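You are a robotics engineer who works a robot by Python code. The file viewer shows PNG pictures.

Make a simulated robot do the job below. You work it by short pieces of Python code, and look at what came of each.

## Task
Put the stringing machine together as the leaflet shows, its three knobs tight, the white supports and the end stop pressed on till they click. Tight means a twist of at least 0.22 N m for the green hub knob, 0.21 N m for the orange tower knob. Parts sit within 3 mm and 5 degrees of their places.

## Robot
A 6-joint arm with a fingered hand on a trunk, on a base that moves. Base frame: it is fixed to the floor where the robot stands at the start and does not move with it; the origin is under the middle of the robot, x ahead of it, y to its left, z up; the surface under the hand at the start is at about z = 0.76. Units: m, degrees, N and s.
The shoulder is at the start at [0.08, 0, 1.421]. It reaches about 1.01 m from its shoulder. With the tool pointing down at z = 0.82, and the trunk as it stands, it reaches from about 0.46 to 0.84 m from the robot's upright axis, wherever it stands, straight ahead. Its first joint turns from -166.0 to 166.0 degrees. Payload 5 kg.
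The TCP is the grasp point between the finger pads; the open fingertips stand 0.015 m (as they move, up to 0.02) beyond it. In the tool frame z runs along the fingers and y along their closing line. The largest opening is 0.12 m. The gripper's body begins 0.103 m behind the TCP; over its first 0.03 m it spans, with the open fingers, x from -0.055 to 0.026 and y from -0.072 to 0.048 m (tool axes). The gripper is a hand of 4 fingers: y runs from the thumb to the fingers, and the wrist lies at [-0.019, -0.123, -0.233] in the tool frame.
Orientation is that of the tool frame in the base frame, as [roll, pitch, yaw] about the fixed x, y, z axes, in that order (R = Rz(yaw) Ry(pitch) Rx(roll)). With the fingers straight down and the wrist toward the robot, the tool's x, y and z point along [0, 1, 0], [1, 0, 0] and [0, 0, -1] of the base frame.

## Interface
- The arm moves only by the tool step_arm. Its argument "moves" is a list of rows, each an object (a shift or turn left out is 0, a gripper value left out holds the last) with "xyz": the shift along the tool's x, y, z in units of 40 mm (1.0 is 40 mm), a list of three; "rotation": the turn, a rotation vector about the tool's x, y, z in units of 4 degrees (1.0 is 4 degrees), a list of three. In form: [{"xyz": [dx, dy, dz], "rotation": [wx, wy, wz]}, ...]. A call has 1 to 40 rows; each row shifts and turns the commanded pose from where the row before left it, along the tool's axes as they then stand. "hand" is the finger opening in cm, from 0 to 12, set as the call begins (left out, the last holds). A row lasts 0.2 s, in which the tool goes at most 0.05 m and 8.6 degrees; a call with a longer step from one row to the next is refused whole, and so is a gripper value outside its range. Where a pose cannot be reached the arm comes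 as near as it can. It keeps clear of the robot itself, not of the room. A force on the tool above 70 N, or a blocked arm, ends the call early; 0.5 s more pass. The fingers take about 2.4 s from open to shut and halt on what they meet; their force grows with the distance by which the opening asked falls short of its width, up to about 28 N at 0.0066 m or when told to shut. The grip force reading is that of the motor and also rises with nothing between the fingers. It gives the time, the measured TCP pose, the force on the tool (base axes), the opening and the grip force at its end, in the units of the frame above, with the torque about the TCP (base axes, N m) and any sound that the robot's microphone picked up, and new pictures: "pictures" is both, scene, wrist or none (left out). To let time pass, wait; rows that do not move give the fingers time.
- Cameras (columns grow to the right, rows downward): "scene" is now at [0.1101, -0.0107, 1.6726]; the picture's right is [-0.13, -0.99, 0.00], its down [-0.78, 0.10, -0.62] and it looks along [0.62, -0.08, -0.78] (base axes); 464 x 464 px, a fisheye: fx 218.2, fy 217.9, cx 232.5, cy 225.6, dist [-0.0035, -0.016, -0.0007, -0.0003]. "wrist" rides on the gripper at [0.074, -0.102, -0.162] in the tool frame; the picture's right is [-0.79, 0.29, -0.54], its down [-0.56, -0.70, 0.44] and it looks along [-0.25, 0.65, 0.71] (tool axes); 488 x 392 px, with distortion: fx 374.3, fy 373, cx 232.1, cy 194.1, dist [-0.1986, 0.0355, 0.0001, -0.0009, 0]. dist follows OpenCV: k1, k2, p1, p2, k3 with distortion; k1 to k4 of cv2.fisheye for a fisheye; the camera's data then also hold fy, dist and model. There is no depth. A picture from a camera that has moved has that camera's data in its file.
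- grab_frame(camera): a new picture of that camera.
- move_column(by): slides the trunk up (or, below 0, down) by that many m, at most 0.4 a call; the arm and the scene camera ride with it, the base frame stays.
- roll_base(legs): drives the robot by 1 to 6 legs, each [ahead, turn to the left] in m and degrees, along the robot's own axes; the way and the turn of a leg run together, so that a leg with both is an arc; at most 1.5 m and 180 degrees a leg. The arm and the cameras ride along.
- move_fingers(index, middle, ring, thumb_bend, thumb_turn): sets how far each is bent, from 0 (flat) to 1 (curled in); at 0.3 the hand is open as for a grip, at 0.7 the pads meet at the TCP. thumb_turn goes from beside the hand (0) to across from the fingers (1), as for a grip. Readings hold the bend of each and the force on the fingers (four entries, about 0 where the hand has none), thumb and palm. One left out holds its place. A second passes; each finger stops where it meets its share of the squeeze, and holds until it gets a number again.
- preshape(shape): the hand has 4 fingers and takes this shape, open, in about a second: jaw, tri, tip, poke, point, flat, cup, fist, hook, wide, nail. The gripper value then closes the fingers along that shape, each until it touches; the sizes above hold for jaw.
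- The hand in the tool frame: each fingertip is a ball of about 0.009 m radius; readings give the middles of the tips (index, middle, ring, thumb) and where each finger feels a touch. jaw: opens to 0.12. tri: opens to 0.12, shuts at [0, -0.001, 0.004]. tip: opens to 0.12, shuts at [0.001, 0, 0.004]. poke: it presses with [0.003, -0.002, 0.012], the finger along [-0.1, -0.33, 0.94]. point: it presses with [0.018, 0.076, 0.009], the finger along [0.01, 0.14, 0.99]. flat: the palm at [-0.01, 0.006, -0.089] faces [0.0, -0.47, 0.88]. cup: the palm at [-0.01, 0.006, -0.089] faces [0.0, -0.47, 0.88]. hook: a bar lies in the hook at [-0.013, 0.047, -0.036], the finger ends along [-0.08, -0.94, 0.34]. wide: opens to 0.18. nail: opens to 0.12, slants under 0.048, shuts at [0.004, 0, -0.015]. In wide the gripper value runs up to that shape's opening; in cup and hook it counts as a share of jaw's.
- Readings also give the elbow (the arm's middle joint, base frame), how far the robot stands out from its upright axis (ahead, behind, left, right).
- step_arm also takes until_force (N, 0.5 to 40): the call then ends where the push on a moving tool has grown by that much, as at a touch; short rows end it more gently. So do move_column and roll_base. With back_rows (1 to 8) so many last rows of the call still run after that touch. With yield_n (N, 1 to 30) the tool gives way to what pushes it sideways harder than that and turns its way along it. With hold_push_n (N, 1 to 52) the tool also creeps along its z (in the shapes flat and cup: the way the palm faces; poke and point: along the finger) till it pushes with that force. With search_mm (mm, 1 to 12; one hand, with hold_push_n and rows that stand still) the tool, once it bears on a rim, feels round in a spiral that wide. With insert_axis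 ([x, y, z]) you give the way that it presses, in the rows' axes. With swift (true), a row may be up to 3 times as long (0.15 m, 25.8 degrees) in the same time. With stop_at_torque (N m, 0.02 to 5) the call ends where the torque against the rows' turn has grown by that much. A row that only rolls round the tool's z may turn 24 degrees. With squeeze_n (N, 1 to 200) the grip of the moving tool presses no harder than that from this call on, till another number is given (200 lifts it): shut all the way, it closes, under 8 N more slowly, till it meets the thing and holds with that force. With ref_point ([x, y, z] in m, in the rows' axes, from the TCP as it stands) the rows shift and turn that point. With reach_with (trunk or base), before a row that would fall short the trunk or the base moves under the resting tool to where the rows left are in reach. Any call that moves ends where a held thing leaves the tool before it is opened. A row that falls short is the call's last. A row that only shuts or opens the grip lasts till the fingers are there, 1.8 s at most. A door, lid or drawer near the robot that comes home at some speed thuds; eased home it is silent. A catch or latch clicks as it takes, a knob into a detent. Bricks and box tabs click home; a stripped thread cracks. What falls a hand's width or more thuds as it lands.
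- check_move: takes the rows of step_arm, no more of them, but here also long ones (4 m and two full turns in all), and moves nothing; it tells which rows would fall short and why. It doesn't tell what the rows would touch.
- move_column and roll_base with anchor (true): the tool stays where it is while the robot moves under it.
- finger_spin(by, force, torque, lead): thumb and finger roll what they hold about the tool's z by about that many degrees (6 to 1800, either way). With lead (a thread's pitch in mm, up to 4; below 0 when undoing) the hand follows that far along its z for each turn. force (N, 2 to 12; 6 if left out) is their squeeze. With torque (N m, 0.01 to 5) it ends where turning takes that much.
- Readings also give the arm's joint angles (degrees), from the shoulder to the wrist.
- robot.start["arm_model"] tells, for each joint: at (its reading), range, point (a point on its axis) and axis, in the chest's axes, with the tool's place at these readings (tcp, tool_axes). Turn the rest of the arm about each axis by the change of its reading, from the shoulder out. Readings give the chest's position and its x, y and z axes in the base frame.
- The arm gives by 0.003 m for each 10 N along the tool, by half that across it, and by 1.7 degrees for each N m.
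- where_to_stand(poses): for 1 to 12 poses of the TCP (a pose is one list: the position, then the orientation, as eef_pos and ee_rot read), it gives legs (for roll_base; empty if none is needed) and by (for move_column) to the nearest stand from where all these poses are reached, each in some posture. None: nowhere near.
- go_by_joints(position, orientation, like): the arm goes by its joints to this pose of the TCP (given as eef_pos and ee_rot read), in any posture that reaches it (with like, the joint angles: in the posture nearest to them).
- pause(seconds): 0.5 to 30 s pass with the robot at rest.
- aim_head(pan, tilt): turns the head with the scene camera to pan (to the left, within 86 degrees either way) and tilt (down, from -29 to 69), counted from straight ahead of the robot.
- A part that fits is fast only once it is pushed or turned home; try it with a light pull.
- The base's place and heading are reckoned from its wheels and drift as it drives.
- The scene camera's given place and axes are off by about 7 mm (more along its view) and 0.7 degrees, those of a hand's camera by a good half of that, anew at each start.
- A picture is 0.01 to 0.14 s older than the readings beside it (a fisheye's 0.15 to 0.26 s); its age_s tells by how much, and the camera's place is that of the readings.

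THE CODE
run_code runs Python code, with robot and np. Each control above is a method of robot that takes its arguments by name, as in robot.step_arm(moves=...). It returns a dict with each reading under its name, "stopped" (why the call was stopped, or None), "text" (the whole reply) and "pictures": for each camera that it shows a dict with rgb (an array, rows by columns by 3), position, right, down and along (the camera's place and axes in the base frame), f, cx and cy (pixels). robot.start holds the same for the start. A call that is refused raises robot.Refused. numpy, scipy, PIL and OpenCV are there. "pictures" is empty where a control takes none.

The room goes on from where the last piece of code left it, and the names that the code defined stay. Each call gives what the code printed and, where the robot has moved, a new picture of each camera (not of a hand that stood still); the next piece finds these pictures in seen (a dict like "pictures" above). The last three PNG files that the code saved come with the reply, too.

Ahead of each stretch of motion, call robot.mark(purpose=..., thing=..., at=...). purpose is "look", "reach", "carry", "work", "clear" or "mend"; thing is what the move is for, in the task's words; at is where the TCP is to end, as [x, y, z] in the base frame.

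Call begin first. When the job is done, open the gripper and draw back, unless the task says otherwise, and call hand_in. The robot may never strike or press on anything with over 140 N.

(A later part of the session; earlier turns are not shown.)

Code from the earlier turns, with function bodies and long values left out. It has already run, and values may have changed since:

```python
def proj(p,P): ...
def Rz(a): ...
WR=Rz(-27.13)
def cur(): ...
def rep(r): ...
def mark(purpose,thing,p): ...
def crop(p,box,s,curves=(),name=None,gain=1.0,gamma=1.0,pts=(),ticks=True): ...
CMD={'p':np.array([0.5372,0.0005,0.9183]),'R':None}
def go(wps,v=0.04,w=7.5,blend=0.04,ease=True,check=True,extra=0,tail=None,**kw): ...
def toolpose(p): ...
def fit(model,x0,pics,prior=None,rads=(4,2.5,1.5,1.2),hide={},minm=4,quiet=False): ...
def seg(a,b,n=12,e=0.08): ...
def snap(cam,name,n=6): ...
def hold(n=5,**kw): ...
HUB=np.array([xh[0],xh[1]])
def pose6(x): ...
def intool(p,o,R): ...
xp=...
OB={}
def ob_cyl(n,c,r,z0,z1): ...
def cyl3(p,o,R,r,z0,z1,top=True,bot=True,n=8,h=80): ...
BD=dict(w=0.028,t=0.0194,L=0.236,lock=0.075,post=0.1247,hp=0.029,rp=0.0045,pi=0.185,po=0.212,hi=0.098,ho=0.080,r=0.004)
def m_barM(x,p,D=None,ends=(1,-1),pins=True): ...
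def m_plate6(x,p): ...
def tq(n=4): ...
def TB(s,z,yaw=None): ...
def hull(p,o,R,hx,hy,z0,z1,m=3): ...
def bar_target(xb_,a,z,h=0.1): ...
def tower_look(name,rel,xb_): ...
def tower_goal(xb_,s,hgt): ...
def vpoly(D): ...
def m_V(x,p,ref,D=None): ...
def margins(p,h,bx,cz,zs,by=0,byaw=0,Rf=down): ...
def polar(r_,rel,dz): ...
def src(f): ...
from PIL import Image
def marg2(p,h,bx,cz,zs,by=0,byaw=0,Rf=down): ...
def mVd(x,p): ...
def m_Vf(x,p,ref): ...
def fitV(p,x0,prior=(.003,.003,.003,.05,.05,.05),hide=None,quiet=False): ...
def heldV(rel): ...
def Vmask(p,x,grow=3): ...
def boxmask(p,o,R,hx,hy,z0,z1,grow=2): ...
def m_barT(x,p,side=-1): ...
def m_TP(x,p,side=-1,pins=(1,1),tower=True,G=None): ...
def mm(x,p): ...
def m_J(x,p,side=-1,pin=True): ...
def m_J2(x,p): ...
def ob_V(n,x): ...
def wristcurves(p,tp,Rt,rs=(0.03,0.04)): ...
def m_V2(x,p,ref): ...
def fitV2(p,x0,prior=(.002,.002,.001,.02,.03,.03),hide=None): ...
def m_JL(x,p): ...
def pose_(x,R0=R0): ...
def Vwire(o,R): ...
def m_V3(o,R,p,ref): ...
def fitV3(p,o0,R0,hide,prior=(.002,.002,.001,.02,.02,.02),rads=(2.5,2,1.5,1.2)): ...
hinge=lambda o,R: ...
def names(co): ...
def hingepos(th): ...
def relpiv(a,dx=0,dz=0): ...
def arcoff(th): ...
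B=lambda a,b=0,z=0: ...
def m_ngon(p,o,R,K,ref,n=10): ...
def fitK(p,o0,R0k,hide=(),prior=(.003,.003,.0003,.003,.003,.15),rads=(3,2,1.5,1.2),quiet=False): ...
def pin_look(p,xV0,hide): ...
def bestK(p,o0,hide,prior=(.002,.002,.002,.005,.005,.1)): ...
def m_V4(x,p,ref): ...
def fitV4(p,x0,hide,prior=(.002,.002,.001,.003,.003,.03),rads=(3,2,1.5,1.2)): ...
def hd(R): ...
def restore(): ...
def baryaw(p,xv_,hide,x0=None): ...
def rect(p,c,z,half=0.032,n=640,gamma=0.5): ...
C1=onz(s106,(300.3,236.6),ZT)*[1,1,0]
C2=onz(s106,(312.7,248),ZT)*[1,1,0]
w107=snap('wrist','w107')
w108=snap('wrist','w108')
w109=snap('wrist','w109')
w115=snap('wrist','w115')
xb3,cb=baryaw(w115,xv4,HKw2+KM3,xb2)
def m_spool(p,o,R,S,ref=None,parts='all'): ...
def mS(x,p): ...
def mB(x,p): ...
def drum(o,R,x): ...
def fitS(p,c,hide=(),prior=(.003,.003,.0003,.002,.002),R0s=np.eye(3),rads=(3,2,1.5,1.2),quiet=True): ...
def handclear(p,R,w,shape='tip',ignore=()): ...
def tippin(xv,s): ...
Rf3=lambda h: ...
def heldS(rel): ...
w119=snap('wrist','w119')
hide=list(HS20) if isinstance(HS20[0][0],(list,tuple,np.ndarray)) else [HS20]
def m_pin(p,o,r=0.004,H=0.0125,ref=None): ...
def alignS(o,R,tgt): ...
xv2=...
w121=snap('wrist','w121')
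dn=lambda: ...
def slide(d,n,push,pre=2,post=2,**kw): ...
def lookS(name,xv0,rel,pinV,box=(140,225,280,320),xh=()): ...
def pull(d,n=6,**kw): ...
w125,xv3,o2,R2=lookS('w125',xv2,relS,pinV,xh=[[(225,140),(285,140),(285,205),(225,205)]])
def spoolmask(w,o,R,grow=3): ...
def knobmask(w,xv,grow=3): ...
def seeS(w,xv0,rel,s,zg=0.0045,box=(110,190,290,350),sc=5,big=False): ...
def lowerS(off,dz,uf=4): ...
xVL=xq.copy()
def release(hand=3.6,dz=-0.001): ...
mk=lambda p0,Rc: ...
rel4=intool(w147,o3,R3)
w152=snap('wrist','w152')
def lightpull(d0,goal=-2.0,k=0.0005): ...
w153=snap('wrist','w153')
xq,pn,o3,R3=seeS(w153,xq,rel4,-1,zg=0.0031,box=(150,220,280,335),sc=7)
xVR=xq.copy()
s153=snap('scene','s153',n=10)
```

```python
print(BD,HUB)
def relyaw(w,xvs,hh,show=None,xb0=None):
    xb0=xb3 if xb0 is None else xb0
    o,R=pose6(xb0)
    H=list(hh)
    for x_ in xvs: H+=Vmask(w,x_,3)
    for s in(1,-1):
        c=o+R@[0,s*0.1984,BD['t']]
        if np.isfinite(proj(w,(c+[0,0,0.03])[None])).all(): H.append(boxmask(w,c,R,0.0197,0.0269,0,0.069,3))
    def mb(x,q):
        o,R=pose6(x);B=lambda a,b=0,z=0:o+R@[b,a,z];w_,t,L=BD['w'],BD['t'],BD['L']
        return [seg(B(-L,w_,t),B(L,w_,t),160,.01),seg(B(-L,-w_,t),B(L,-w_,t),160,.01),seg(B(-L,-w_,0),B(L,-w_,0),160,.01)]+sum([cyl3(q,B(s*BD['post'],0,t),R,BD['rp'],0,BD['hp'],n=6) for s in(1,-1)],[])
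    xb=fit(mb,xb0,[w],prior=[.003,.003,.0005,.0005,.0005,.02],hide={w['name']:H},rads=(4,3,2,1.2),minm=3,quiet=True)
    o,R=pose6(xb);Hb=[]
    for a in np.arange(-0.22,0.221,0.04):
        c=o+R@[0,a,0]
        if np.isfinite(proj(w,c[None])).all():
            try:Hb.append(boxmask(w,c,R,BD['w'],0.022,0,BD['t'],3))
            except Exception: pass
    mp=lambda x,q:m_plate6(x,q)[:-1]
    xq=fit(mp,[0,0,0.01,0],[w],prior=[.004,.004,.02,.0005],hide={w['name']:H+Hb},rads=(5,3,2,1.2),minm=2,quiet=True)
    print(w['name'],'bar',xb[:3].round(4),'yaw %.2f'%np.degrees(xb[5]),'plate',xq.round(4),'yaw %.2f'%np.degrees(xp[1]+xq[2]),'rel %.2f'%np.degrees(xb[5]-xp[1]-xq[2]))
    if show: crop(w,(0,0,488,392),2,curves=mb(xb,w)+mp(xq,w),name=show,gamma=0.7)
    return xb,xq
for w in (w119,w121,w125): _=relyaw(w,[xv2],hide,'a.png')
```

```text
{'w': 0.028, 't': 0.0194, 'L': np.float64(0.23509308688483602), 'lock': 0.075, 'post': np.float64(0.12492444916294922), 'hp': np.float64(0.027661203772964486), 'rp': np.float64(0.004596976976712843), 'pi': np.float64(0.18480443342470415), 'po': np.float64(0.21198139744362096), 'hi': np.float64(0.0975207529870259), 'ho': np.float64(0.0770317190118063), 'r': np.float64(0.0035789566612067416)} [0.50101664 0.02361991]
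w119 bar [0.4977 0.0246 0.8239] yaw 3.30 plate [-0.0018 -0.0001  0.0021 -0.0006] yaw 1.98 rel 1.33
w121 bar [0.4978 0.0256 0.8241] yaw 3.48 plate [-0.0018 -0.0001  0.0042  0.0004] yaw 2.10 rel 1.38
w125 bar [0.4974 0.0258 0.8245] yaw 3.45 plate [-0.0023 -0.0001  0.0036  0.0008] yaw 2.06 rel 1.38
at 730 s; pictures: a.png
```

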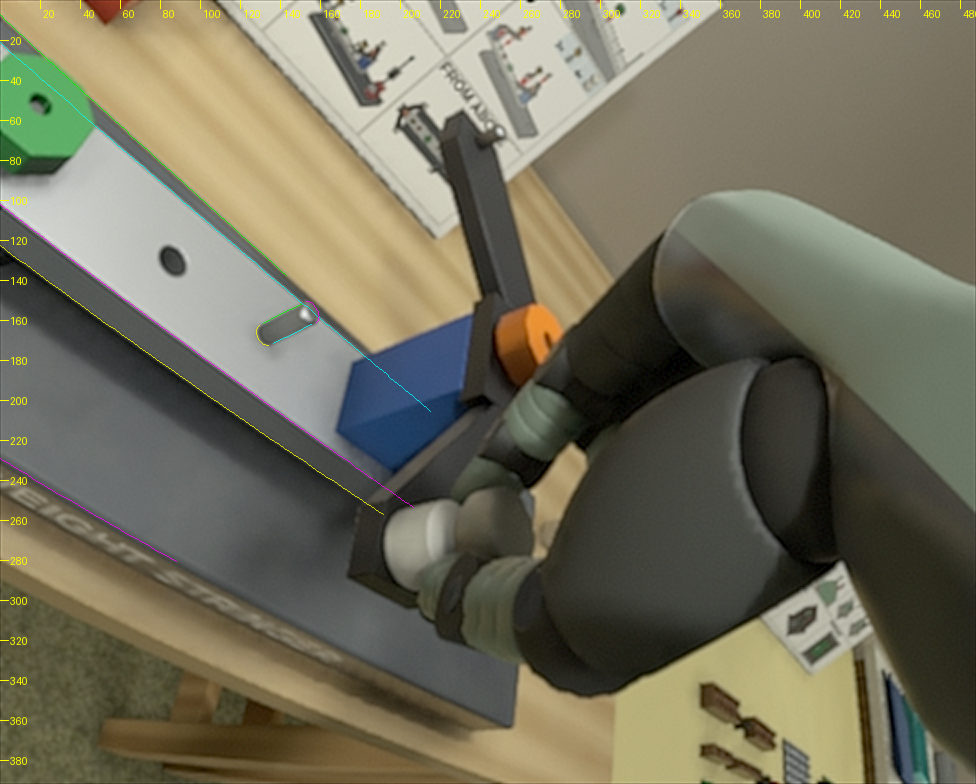

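```python
mark('work','bar',CMD['p']+[-0.004,-0.003,0])
hubc=np.array([0.500,0.027,0]);sup=np.array([*o3[:2],0]);th=-1.35
d=Rz(th)@(sup-hubc)+hubc-sup;d=d*(1+0.0008/np.linalg.norm(d));print(d)
pA=cur()[0]
r=go([(CMD['p']+d+[0,0,-0.001],Rz(th)@CMD['R'])],v=0.0012,ease=False,extra=2)
w154=snap('wrist','w154')
xq2,pn2,o4,R4=seeS(w154,np.r_[(Rz(th)@(xq[:3]-hubc)+hubc),xq[3:5],xq[5]+np.radians(th)],rel4,-1,zg=0.0031,box=(150,220,280,335),sc=7)
ang=lambda v:np.degrees(np.arctan2(v[1]-hubc[1],v[0]-hubc[0]))
print('turned',ang(pn2)-ang(pn),'tool',(cur()[0]-pA)*1e3)
crop(w154,(0,280,240,392),4,curves=m_barM(xb3,w154)[:3]+m_plate6([0,0.002,0.004,0],w154)[:3],name='a.png',gamma=0.7)
crop(w153,(0,280,240,392),4,curves=m_barM(xb3,w153)[:3]+m_plate6([0,0.002,0.004,0],w153)[:3],name='c.png',gamma=0.7)
```

```text
[-0.00396307 -0.00298415  0.        ]
t=731.8 p [0.6087, -0.1146, 0.9487] h -9.2 tilt [0.2, -3.3] F [5.6, 4.1, 0.5] M [-0.02, 0.04, 0.09] w 0.016 ff [18.6, 0.1, 0.1, 0.0, 14.6, 0.0] cz 1.4376  {'mean force': [5.87, 1.67, 1.16], 'touch': [[0.0022, 0.0103, 0.0033], None, None, [0.0011, -0.0102, 0.0034]], "joints allow a turn about the tool's z of": [80.0, -80.0]}
   read-cmd mm [3.4, 2.1, 0.3] deg [0.07, -0.21, 0.15]
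V [ 0.5122 -0.1726  0.9134] [-3.400e-01 -7.000e-02  9.403e+01] inner hole [ 0.5112 -0.1589  0.9241]
pin [ 0.6083 -0.1125  0.9245] spool-pin [-0.1 -0.3  0.5] axis [-0.002  0.008  1.   ] groove [ 1.8 -1.1  3.1] raw [ 1.9 -1.2  2.9]
turned 0.10229980787934778 tool [-0.57390656 -0.85476971 -0.7       ]
at 732 s; pictures: scene, wrist, b.png, a.png, c.png
```

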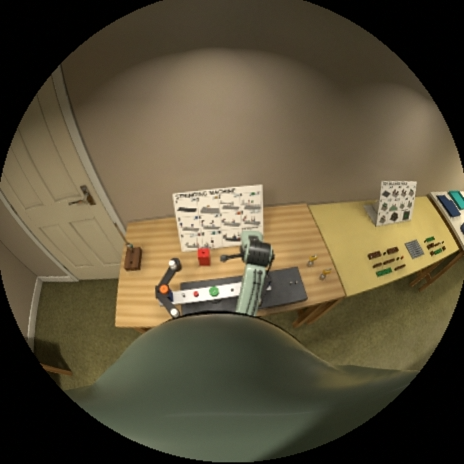

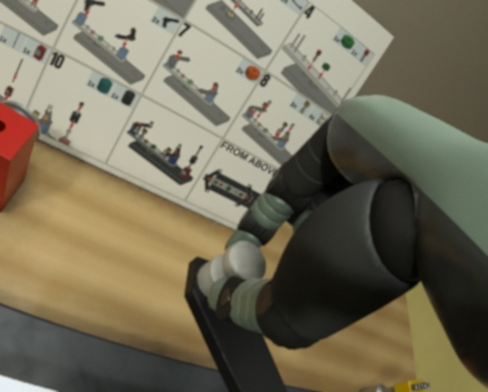

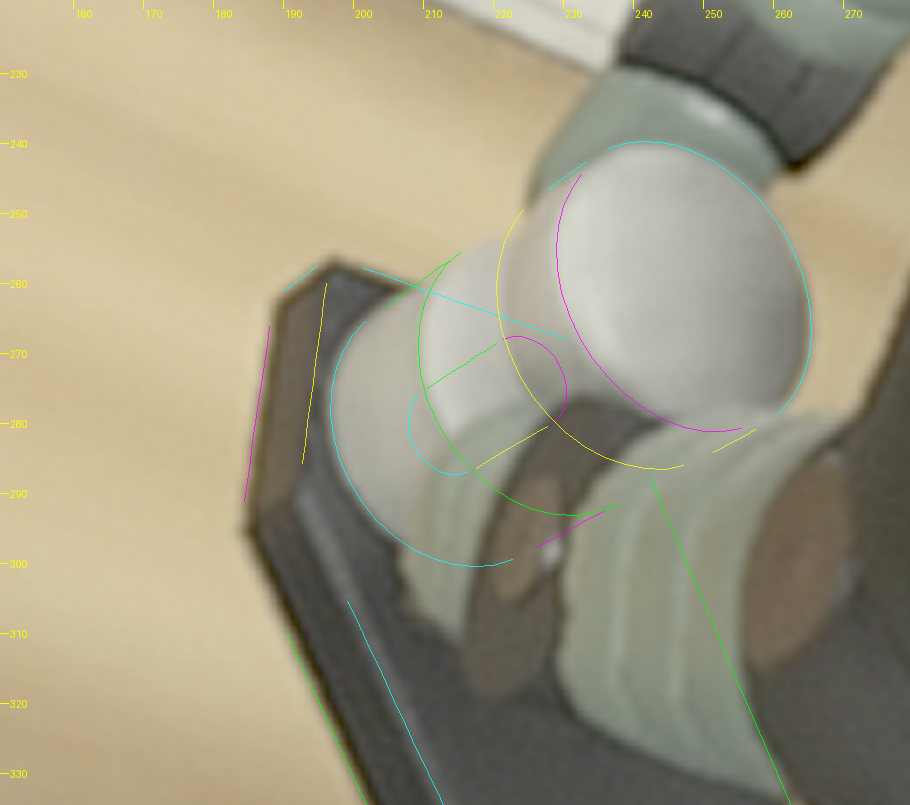

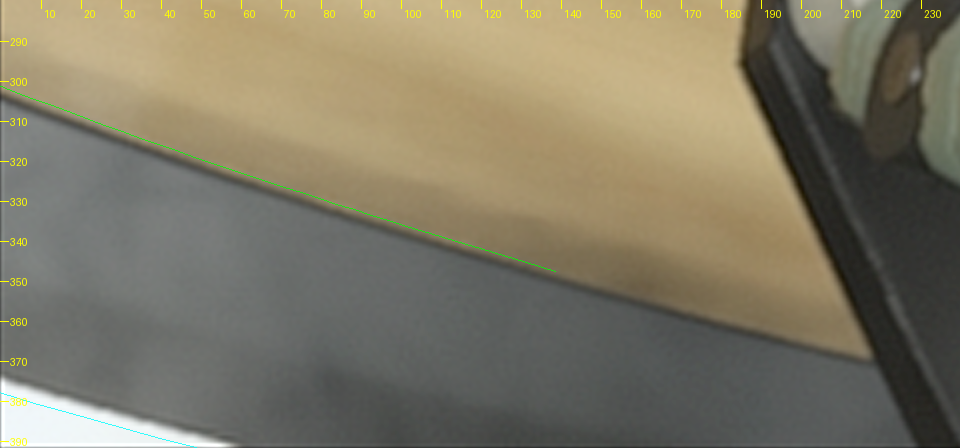

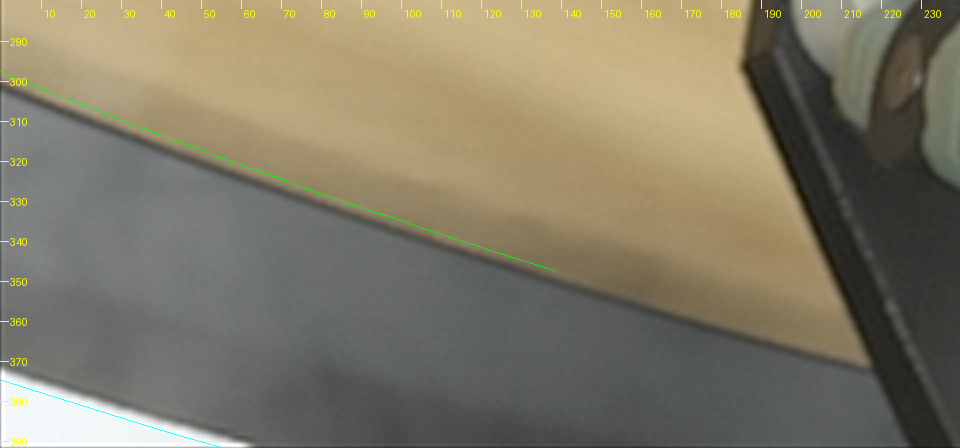

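```python
names=sorted([k for k in globals() if k[0]=='w' and k[1:].isdigit()],key=lambda s:int(s[1:]))
print(len(names))
for k in names:
    w=globals()[k]
    if not isinstance(w,dict) or int(k[1:])>118: continue
    t,R=toolpose(w)
    print(k,t.round(3).tolist(),'h%.0f'%hd(R),end=' | ')
print()
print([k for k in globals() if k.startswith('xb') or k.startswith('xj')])
for k in [k for k in globals() if (k.startswith('xb') or k.startswith('xj'))]:
    v=globals()[k]
    try: print(k,np.round(v[:3],4),'%.2f'%np.degrees(v[5]))
    except Exception as e: pass
```

```text
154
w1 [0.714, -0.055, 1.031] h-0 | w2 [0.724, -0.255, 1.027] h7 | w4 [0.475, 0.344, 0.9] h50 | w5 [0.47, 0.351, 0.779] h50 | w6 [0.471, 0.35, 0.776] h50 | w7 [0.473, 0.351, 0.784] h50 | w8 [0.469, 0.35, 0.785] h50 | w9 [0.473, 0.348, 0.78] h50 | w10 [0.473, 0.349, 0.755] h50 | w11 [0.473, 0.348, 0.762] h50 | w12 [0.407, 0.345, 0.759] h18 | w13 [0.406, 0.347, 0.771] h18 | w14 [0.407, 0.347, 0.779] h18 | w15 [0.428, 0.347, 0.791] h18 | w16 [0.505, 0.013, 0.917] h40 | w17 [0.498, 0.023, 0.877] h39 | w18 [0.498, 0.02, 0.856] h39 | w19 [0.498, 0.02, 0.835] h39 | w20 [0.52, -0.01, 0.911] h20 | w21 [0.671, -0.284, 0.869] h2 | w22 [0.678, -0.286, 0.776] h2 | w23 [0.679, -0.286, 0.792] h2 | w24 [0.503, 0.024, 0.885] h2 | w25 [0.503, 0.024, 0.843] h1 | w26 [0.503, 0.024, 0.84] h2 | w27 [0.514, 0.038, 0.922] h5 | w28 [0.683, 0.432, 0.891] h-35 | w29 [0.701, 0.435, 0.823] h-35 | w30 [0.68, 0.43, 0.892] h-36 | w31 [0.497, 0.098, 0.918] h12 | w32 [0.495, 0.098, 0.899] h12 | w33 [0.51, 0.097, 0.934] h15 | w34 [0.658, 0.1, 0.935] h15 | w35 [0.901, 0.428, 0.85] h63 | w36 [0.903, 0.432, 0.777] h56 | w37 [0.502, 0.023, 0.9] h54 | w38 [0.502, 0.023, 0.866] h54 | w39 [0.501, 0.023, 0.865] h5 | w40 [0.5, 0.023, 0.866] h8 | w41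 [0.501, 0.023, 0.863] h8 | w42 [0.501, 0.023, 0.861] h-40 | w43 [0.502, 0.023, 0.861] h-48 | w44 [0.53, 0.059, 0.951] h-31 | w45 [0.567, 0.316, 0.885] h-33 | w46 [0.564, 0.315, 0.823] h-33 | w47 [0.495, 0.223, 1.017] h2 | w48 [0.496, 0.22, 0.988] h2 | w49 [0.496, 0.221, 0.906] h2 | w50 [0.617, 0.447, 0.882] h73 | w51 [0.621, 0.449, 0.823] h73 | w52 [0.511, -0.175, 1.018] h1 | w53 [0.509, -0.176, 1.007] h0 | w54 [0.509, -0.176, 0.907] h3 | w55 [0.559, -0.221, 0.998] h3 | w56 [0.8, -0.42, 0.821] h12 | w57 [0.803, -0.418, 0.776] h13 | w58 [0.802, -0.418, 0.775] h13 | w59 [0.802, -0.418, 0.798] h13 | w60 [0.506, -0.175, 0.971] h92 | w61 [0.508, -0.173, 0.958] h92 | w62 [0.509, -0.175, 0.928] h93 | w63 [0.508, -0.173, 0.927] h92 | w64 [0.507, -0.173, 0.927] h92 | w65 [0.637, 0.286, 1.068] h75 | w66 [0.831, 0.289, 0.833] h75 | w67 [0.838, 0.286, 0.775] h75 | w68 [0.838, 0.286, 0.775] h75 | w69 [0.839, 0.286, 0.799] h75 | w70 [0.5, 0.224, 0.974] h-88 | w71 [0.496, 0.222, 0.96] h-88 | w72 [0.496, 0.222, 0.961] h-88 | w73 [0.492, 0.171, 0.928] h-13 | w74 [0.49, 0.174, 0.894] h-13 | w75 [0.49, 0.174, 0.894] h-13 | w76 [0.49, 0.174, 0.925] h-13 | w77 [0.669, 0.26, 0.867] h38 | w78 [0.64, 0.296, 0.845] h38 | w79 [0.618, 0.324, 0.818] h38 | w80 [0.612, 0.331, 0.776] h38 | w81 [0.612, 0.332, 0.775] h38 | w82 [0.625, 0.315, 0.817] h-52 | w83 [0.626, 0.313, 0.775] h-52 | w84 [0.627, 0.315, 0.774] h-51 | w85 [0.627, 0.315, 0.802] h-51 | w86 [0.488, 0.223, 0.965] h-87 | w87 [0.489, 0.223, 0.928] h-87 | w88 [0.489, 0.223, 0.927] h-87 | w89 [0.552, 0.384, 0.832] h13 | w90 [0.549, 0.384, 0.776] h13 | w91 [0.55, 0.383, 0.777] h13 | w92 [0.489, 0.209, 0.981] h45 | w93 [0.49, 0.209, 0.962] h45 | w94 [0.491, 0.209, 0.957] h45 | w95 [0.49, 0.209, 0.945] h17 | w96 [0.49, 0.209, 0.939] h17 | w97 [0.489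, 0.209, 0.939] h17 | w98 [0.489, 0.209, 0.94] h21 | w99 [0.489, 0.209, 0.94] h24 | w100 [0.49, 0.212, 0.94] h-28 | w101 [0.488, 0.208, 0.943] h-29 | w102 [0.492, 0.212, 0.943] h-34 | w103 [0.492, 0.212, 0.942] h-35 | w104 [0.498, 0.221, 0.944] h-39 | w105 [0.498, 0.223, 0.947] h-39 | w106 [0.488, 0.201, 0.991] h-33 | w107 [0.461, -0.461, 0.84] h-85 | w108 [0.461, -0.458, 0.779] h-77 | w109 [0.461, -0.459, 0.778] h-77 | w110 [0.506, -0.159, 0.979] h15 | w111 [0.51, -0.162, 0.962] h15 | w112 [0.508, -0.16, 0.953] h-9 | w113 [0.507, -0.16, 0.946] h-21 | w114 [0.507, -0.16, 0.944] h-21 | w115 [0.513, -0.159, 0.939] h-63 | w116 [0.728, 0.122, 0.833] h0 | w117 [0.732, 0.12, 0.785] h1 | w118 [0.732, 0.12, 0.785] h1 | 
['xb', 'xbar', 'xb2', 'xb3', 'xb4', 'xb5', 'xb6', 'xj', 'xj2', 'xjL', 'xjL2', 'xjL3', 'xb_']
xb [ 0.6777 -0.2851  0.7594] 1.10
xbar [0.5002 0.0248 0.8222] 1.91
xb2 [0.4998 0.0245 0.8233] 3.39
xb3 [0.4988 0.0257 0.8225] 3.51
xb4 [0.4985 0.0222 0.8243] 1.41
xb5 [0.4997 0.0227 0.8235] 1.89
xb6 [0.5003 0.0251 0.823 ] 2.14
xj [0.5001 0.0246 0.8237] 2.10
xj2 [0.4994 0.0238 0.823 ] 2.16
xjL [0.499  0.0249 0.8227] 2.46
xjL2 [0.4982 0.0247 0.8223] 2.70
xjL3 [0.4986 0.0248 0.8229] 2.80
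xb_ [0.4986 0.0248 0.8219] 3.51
at 732 s; pictures: none, as the robot has not moved
```

```python
HBIG=[[(195,300),(210,240),(232,215),(270,170),(340,85),(488,85),(488,392),(230,392)]]
for k in (38,41,43,44,47,48,49,52,53,54,55,60,62,64,70,72,73,74,76,86,88,92,96,99,100,103,105,106,110,112,114,115):
    w=globals()['w%d'%k]
    best=None
    try:
        x0=xb3.copy();x0[5]=np.radians(2.7)
        _=relyaw(w,([xVR] if k>=60 else [])+([xVL] if k>=86 else []),HBIG,xb0=x0)
    except Exception as e: print(k,'err',e)
```

```text
w38 bar [0.5004 0.0231 0.8234] yaw 2.30 plate [-0.0017 -0.0019 -0.0032  0.0026] yaw 1.67 rel 0.63
w41 bar [0.5006 0.0229 0.8222] yaw 2.36 plate [-0.0016 -0.0024  0.0007  0.0023] yaw 1.89 rel 0.46
w43 bar [0.4993 0.0243 0.8218] yaw 1.60 plate [-0.0015 -0.     -0.0015 -0.    ] yaw 1.77 rel -0.17
w44 bar [0.499  0.0233 0.8229] yaw 1.84 plate [-0.0019 -0.0001  0.0024 -0.    ] yaw 1.99 rel -0.15
w47 bar [0.5004 0.0231 0.8231] yaw 1.79 plate [ 0.0002 -0.0036  0.0139  0.    ] yaw 2.65 rel -0.86
w48 bar [0.4995 0.0238 0.8228] yaw 1.39 plate [ 0.0001 -0.0028  0.0122  0.    ] yaw 2.55 rel -1.17
w49 bar [0.4931 0.0256 0.8225] yaw 1.51 plate [ 0.0002 -0.0037  0.019   0.    ] yaw 2.94 rel -1.44
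w52 bar [0.5004 0.0238 0.8239] yaw 1.52 plate [ 0.0004 -0.      0.0002 -0.0004] yaw 1.87 rel -0.35
w53 bar [0.4989 0.0231 0.8236] yaw 1.57 plate [-0.0011 -0.0001  0.0005 -0.0007] yaw 1.88 rel -0.32
w54 bar [0.4998 0.0226 0.8233] yaw 1.84 plate [ 0.0007 -0.      0.0005 -0.0009] yaw 1.88 rel -0.04
w55 bar [0.4977 0.0257 0.8218] yaw 3.11 plate [-0.     -0.     -0.0021 -0.    ] yaw 1.74 rel 1.37
w60 bar [0.5001 0.0243 0.8242] yaw 2.05 plate [-0.0013  0.004   0.0108  0.    ] yaw 2.47 rel -0.42
w62 bar [0.5005 0.0224 0.8237] yaw 2.36 plate [-0.0008  0.0028  0.0109 -0.    ] yaw 2.48 rel -0.12
w64 bar [0.5004 0.0236 0.823 ] yaw 2.33 plate [-0.001   0.0029  0.0099 -0.0002] yaw 2.43 rel -0.09
w70 bar [0.4991 0.0252 0.8233] yaw 2.40 plate [-0.0015 -0.0012  0.0041  0.0004] yaw 2.09 rel 0.31
w72 bar [0.4985 0.0238 0.8228] yaw 2.64 plate [-0.0021 -0.0016  0.0037  0.0007] yaw 2.07 rel 0.57
w73 bar [0.4983 0.0277 0.8223] yaw 2.53 plate [-0.0015  0.      0.012  -0.    ] yaw 2.54 rel -0.01
w74 bar [0.4989 0.0257 0.8223] yaw 2.58 plate [ 0.     -0.0007  0.0109  0.    ] yaw 2.48 rel 0.10
w76 bar [0.4979 0.0256 0.8225] yaw 2.62 plate [-0.0017 -0.0018  0.0093 -0.    ] yaw 2.39 rel 0.23
w86 bar [0.4987 0.0255 0.8237] yaw 2.79 plate [-0.0025 -0.0019  0.0059 -0.0001] yaw 2.20 rel 0.59
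w88 bar [0.4981 0.0258 0.8232] yaw 2.79 plate [-0.0029 -0.0018  0.0057 -0.0001] yaw 2.18 rel 0.61
92 err 'NoneType' object is not subscriptable
96 err 'NoneType' object is not subscriptable
99 err 'NoneType' object is not subscriptable
w100 bar [0.4993 0.0257 0.8226] yaw 2.80 plate [ 0.0001 -0.0022 -0.0014  0.    ] yaw 1.78 rel 1.03
w103 bar [0.4984 0.0256 0.8219] yaw 2.63 plate [-0.0022 -0.0023  0.0065  0.    ] yaw 2.23 rel 0.40
w105 bar [0.4997 0.0257 0.8226] yaw 3.91 plate [-0.0029 -0.0017 -0.0013 -0.    ] yaw 1.78 rel 2.13
w106 bar [0.4999 0.0258 0.8223] yaw 3.80 plate [-0.0029 -0.0044  0.0083  0.    ] yaw 2.33 rel 1.47
110 err 'NoneType' object is not subscriptable
112 err 'NoneType' object is not subscriptable
114 err 'NoneType' object is not subscriptable
115 err 'NoneType' object is not subscriptable
at 732 s; pictures: none, as the robot has not moved
```

```python
mark('mend','bar',cur()[0]+[-0.003,-0.002,0])
u=np.array([-0.83,-0.56,0]);pn0=pn.copy();xqq=xq2.copy()
def pushbar(d,name):
    global xqq
    R=CMD['R'];n=max(2,int(np.ceil(d/0.001)))
    r=rep(robot.step_arm(moves=[{'xyz':(R.T@(u*d)/n/0.04).tolist()}]*n+[{'xyz':[0,0,0]}]*2));CMD['p'],CMD['R']=cur()
    w=snap('wrist',name)
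    xqq,pn2,o4,R4=seeS(w,xqq,rel4,-1,zg=0.0031,box=(150,220,280,335),sc=7)
    print('turned %.2f'%(ang(pn2)-ang(pn0)),'meanF',(WR.T@np.array(r['mean force'])).round(1))
    crop(w,(0,280,240,392),4,curves=m_barM(xb3,w)[:3]+m_plate6([0,0.002,0.004,0],w)[:3],name='a.png',gamma=0.7)
    return w,r
w155,r=pushbar(0.003,'w155')
```

```text
t=732.9 p [0.6076, -0.1142, 0.9486] h -9.0 tilt [0.3, -3.5] F [9.2, 6.0, -2.7] M [0.01, -0.03, 0.04] w 0.0158 ff [20.0, 0.1, 0.0, 0.0, 12.4, 0.0] cz 1.4378  {'mean force': [11.46, 2.75, -1.83], 'touch': [[0.0034, 0.0127, 0.0032], None, None, [0.0013, -0.0099, 0.0013]], "joints allow a turn about the tool's z of": [80.0, -80.0]}
V [ 0.5123 -0.1724  0.9134] [-3.500e-01 -7.000e-02  9.427e+01] inner hole [ 0.5113 -0.1588  0.924 ]
pin [ 0.6082 -0.1119  0.9245] spool-pin [ 0.3 -0.5 -0.1] axis [-0.008  0.003  1.   ] groove [ 2.4 -0.2  3.1] raw [ 2.4 -0.1  3.2]
turned 0.18 meanF [ 9.   7.7 -1.8]
at 733 s; pictures: scene, wrist, b.png, a.png
```

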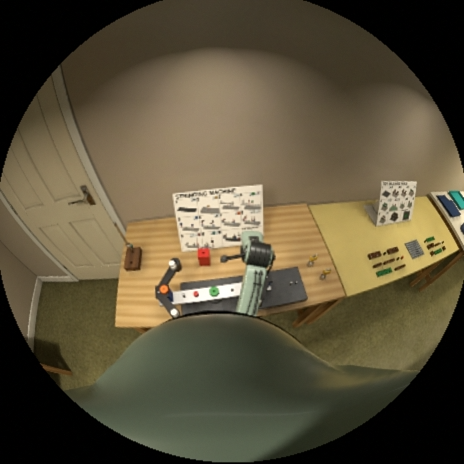

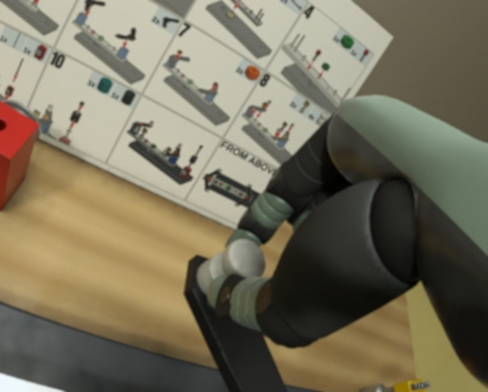

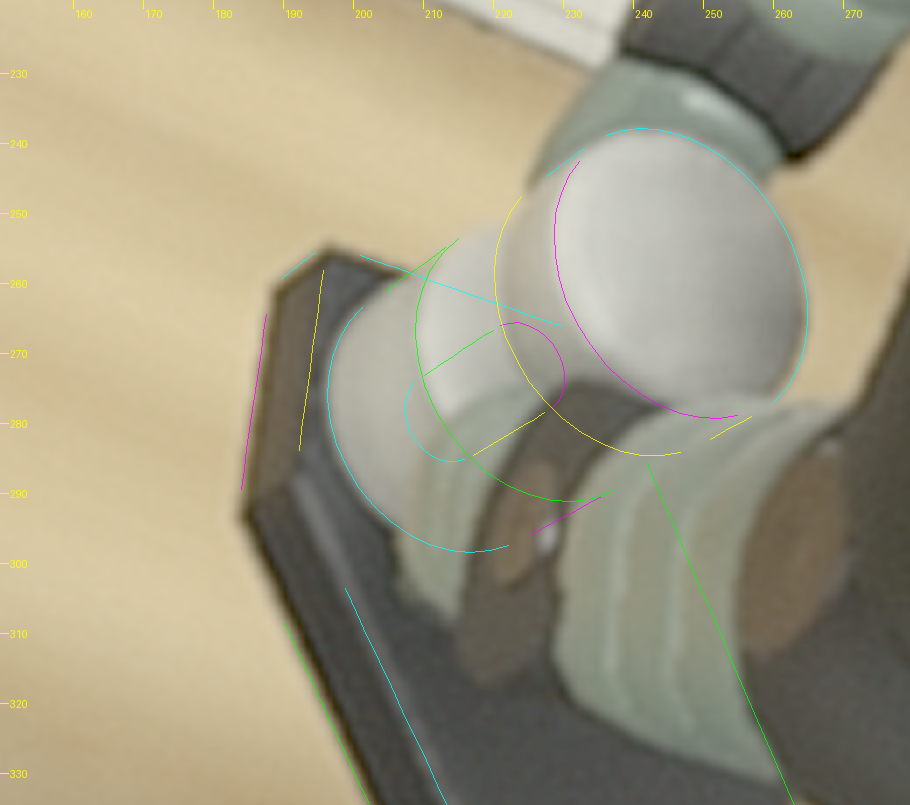

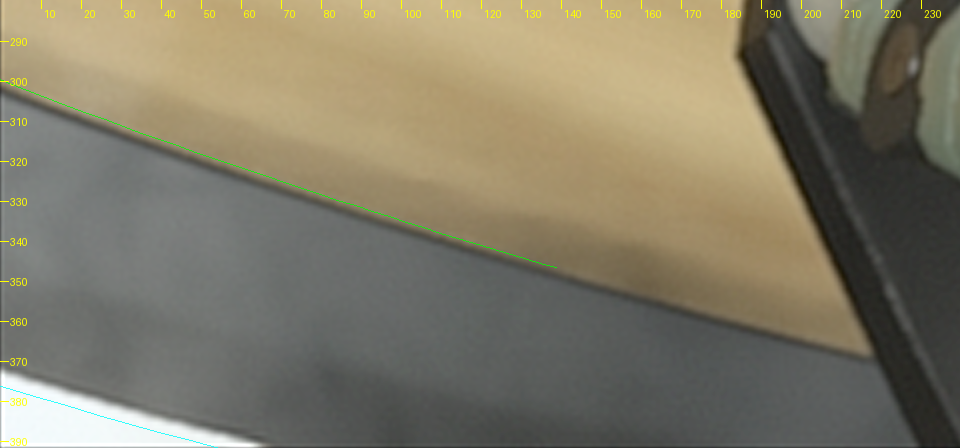

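```python
u=np.array([-0.95,-0.31,0])
w156,r=pushbar(0.003,'w156')
```

```text
t=734.0 p [0.605, -0.1159, 0.9501] h -8.9 tilt [0.3, -3.6] F [13.9, 9.7, -2.0] M [-0.01, -0.09, 0.05] w 0.015 ff [21.7, 0.0, 0.0, 0.1, 10.7, 0.0] cz 1.4374  {'mean force': [17.07, 2.45, -1.9], 'touch': [[0.0035, 0.014, 0.0032], None, None, [0.0025, -0.0079, 0.0011]], "joints allow a turn about the tool's z of": [80.0, -80.0]}
V [ 0.5122 -0.1733  0.9134] [-3.700e-01 -8.000e-02  9.408e+01] inner hole [ 0.5113 -0.1597  0.924 ]
pin [ 0.6082 -0.1131  0.9245] spool-pin [-0.3  0.4  1.7] axis [-0.106 -0.037  0.994] groove [ 2.2 -0.1  3.1] raw [2.1 0.  3.3]
turned -0.05 meanF [14.1  9.9 -1.9]
at 734 s; pictures: scene, wrist, b.png, a.png
```

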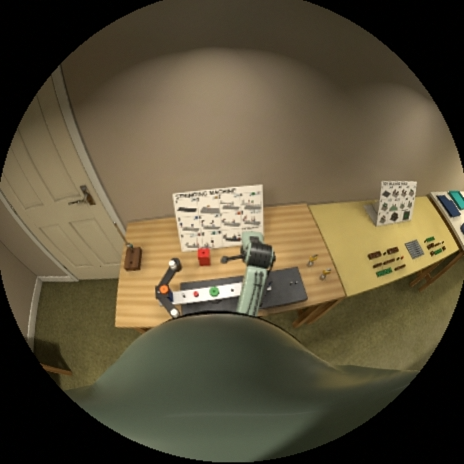

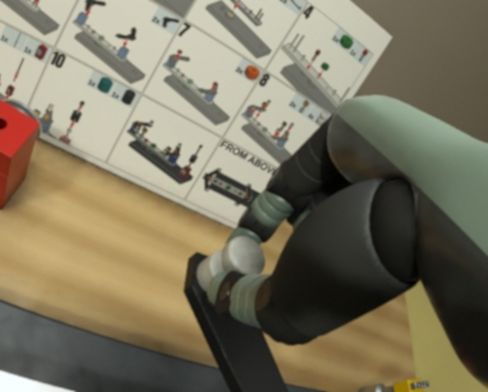

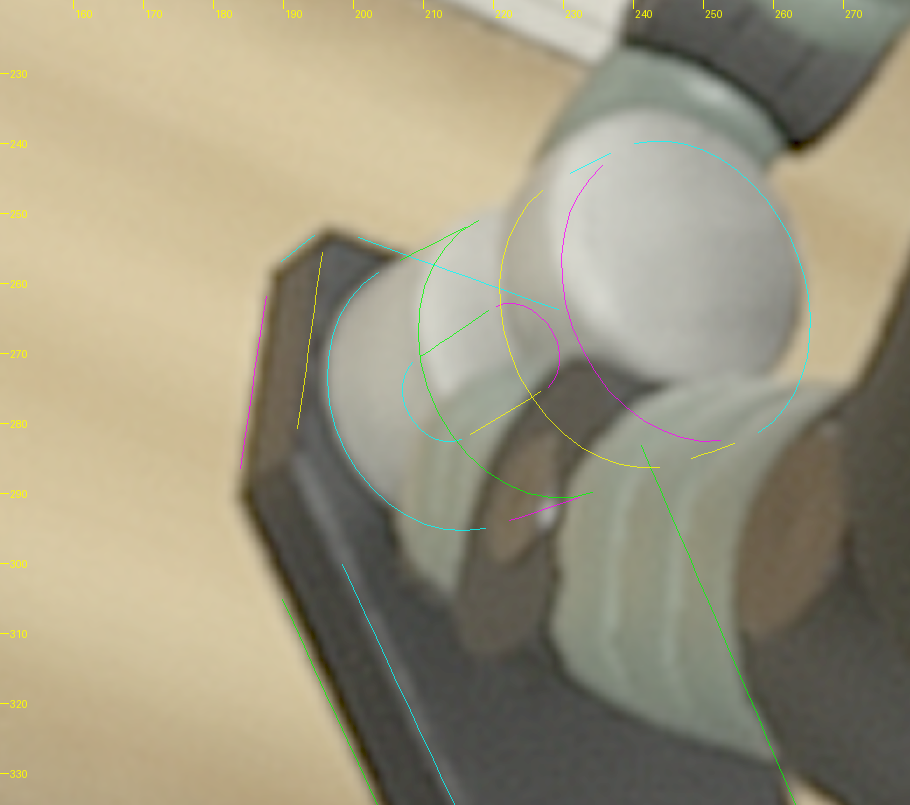

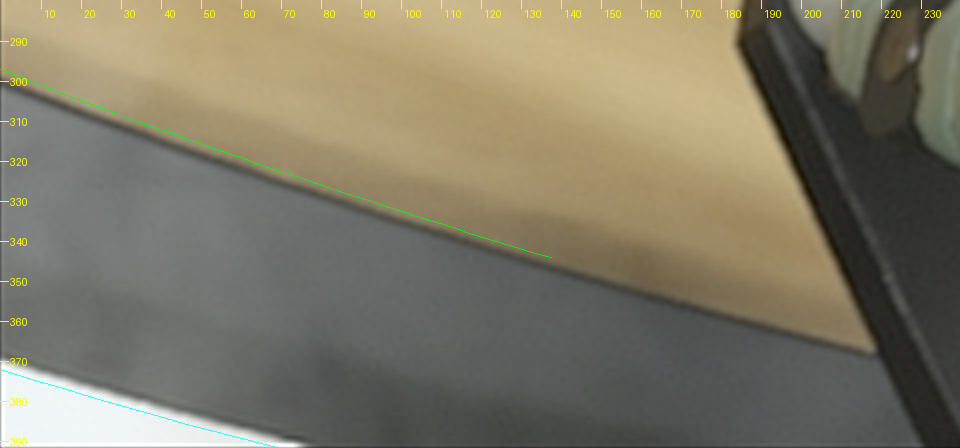

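```python
rel4b=intool(w156,np.array([*pn[:2],0.9252]),np.eye(3));rel4_=rel4;rel4=rel4b
u=np.array([-0.97,-0.24,0])
w157,r=pushbar(0.003,'w157')
```

```text
t=735.1 p [0.6042, -0.1158, 0.9484] h -9.1 tilt [0.2, -3.7] F [14.9, 9.4, -2.6] M [-0.04, -0.16, 0.01] w 0.0168 ff [22.3, 0.1, 0.1, 0.0, 9.9, 0.0] cz 1.4373  {'mean force': [17.83, 1.59, -2.71], 'touch': [[0.0025, 0.0152, 0.0032], None, None, [0.0029, -0.0068, 0.0008]], "joints allow a turn about the tool's z of": [80.0, -80.0]}
V [ 0.5117 -0.1729  0.9133] [-4.000e-01 -7.000e-02  9.427e+01] inner hole [ 0.5107 -0.1593  0.924 ]
pin [ 0.6075 -0.1123  0.9245] spool-pin [ 0.2 -0.3 -0.3] axis [-0.011 -0.014  1.   ] groove [3.4 2.5 3.1] raw [2.9 3.1 4.1]
turned -0.09 meanF [15.2  9.5 -2.7]
at 735 s; pictures: scene, wrist, b.png, a.png
```

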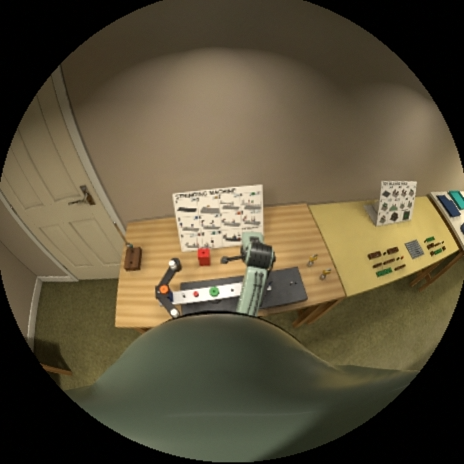

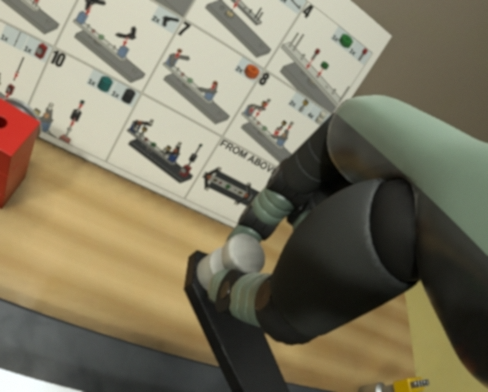

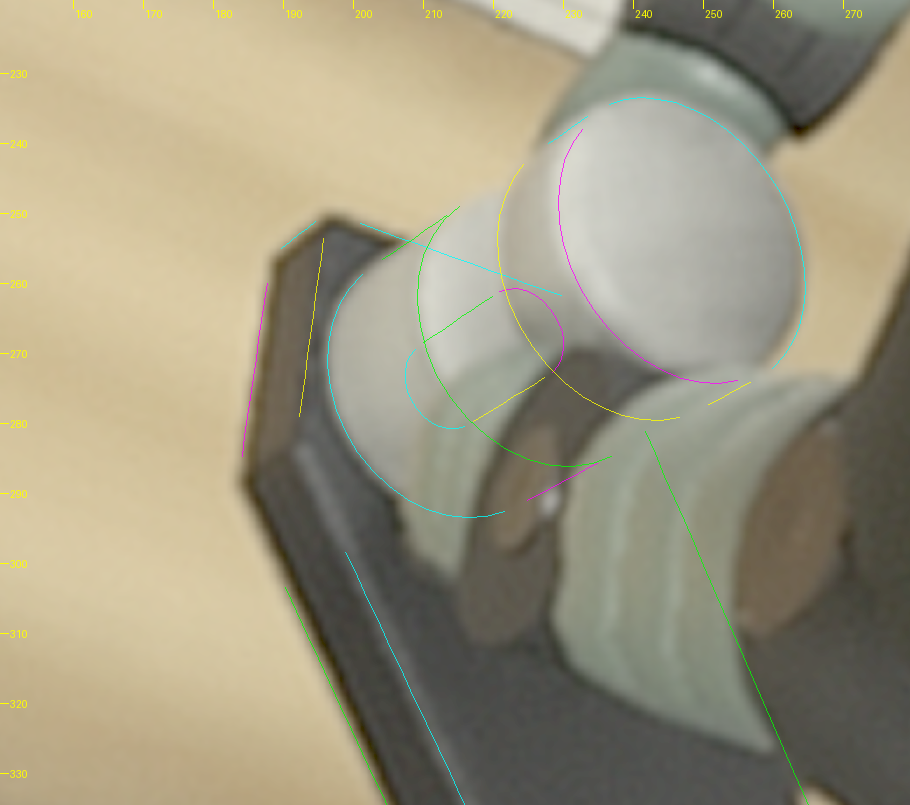

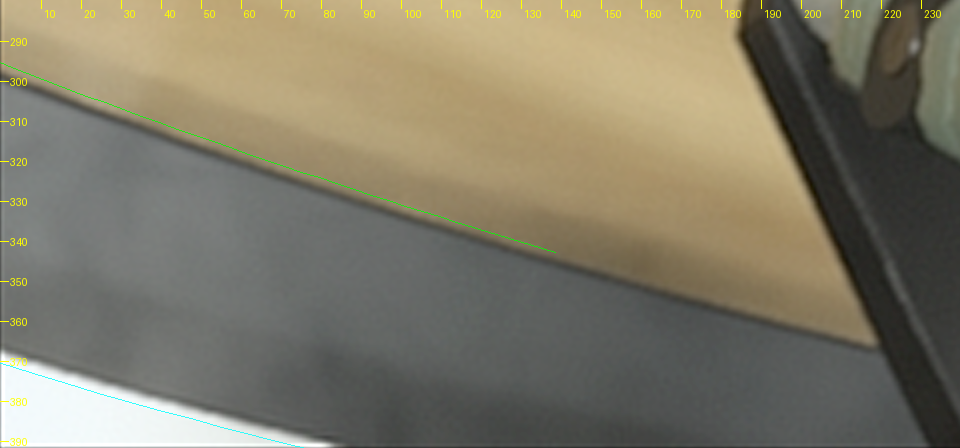

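```python
R=CMD['R'];d=np.array([0.0085,0.0048,-0.001])
r=rep(robot.step_arm(moves=[{'xyz':(R.T@d/4/0.04).tolist()}]*4+[{'xyz':[0,0,0]}]*2));CMD['p'],CMD['R']=cur()
w158=snap('wrist','w158')
rel4=intool(w158,np.array([*pn[:2],0.9252]),np.eye(3))
xqq,pn2,o4,R4=seeS(w158,xqq,rel4,-1,zg=0.0031,box=(150,220,280,335),sc=7,big=True)
print((WR.T@np.array(r['mean force'])).round(1))
ims=[crop(w,(0,0,488,392),1,ticks=False) for n,w in ((107,w107),(108,w108),(109,w109),(115,w115))]
I=Image.new('RGB',(976,784))
for i,im in enumerate(ims): I.paste(im,((i%2)*488,(i//2)*392))
I.save('a.png')
```

```text
t=736.5 p [0.6073, -0.1147, 0.9488] h -9.4 tilt [0.1, -3.5] F [2.1, 2.5, 1.3] M [-0.0, -0.04, 0.01] w 0.016 ff [17.1, 0.0, 0.1, 0.0, 14.7, 0.1] cz 1.4371  {'mean force': [3.22, 1.09, 1.39], 'touch': [[0.0018, 0.0118, 0.0024], None, None, [0.0019, -0.0102, 0.0015]], "joints allow a turn about the tool's z of": [80.0, -80.0]}
V [ 0.512  -0.1732  0.9133] [-4.100e-01 -7.000e-02  9.419e+01] inner hole [ 0.511  -0.1596  0.924 ]
pin [ 0.6078 -0.1127  0.9245] spool-pin [ 0.2 -0.5  0.1] axis [-0.008  0.004  1.   ] groove [1.9 0.3 3.1] raw [2.1 0.1 2.7]
[2.4 2.4 1.4]
at 737 s; pictures: scene, wrist, b.png, a.png
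```

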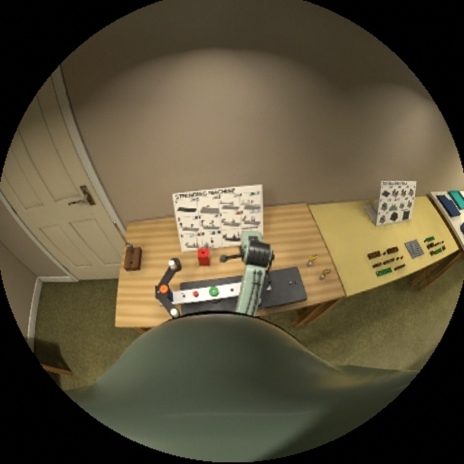

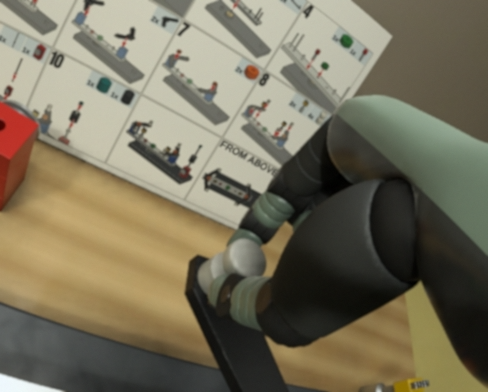

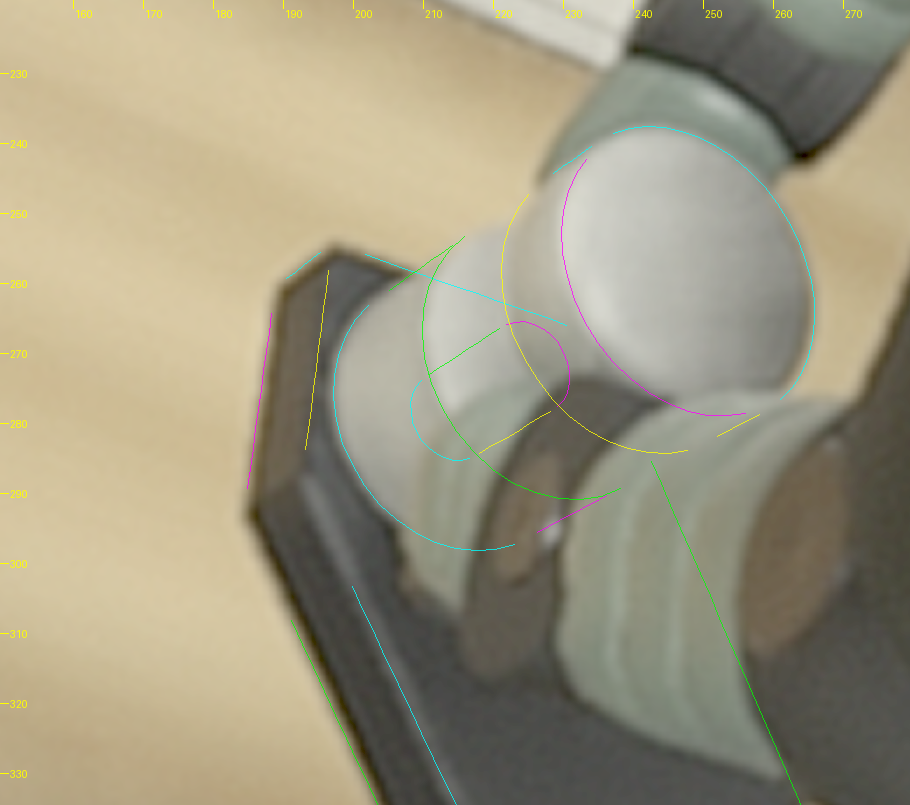

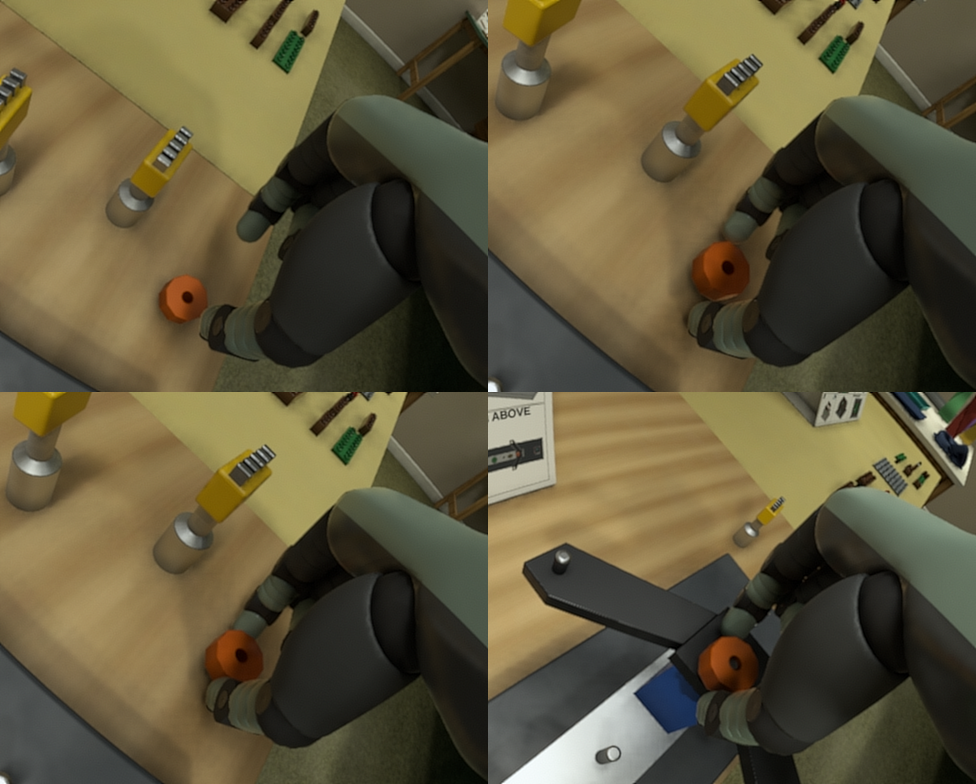

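```python
crop(w108,(135,40,295,200),6,name='a.png')
crop(w107,(85,110,215,240),7,name='b.png')
crop(w108,(0,0,130,130),7,name='c.png')
print(C1,C2,OB['clamp1'],OB['clamp2'])
```

```text
[ 0.61291313 -0.45054606  0.        ] [ 0.53306629 -0.49696766  0.        ] ('c', array([ 0.61291313, -0.45054606]), 0.022, 0.76, 0.85) ('c', array([ 0.53306629, -0.49696766]), 0.022, 0.76, 0.85)
at 737 s; pictures: a.png, b.png, c.png
```

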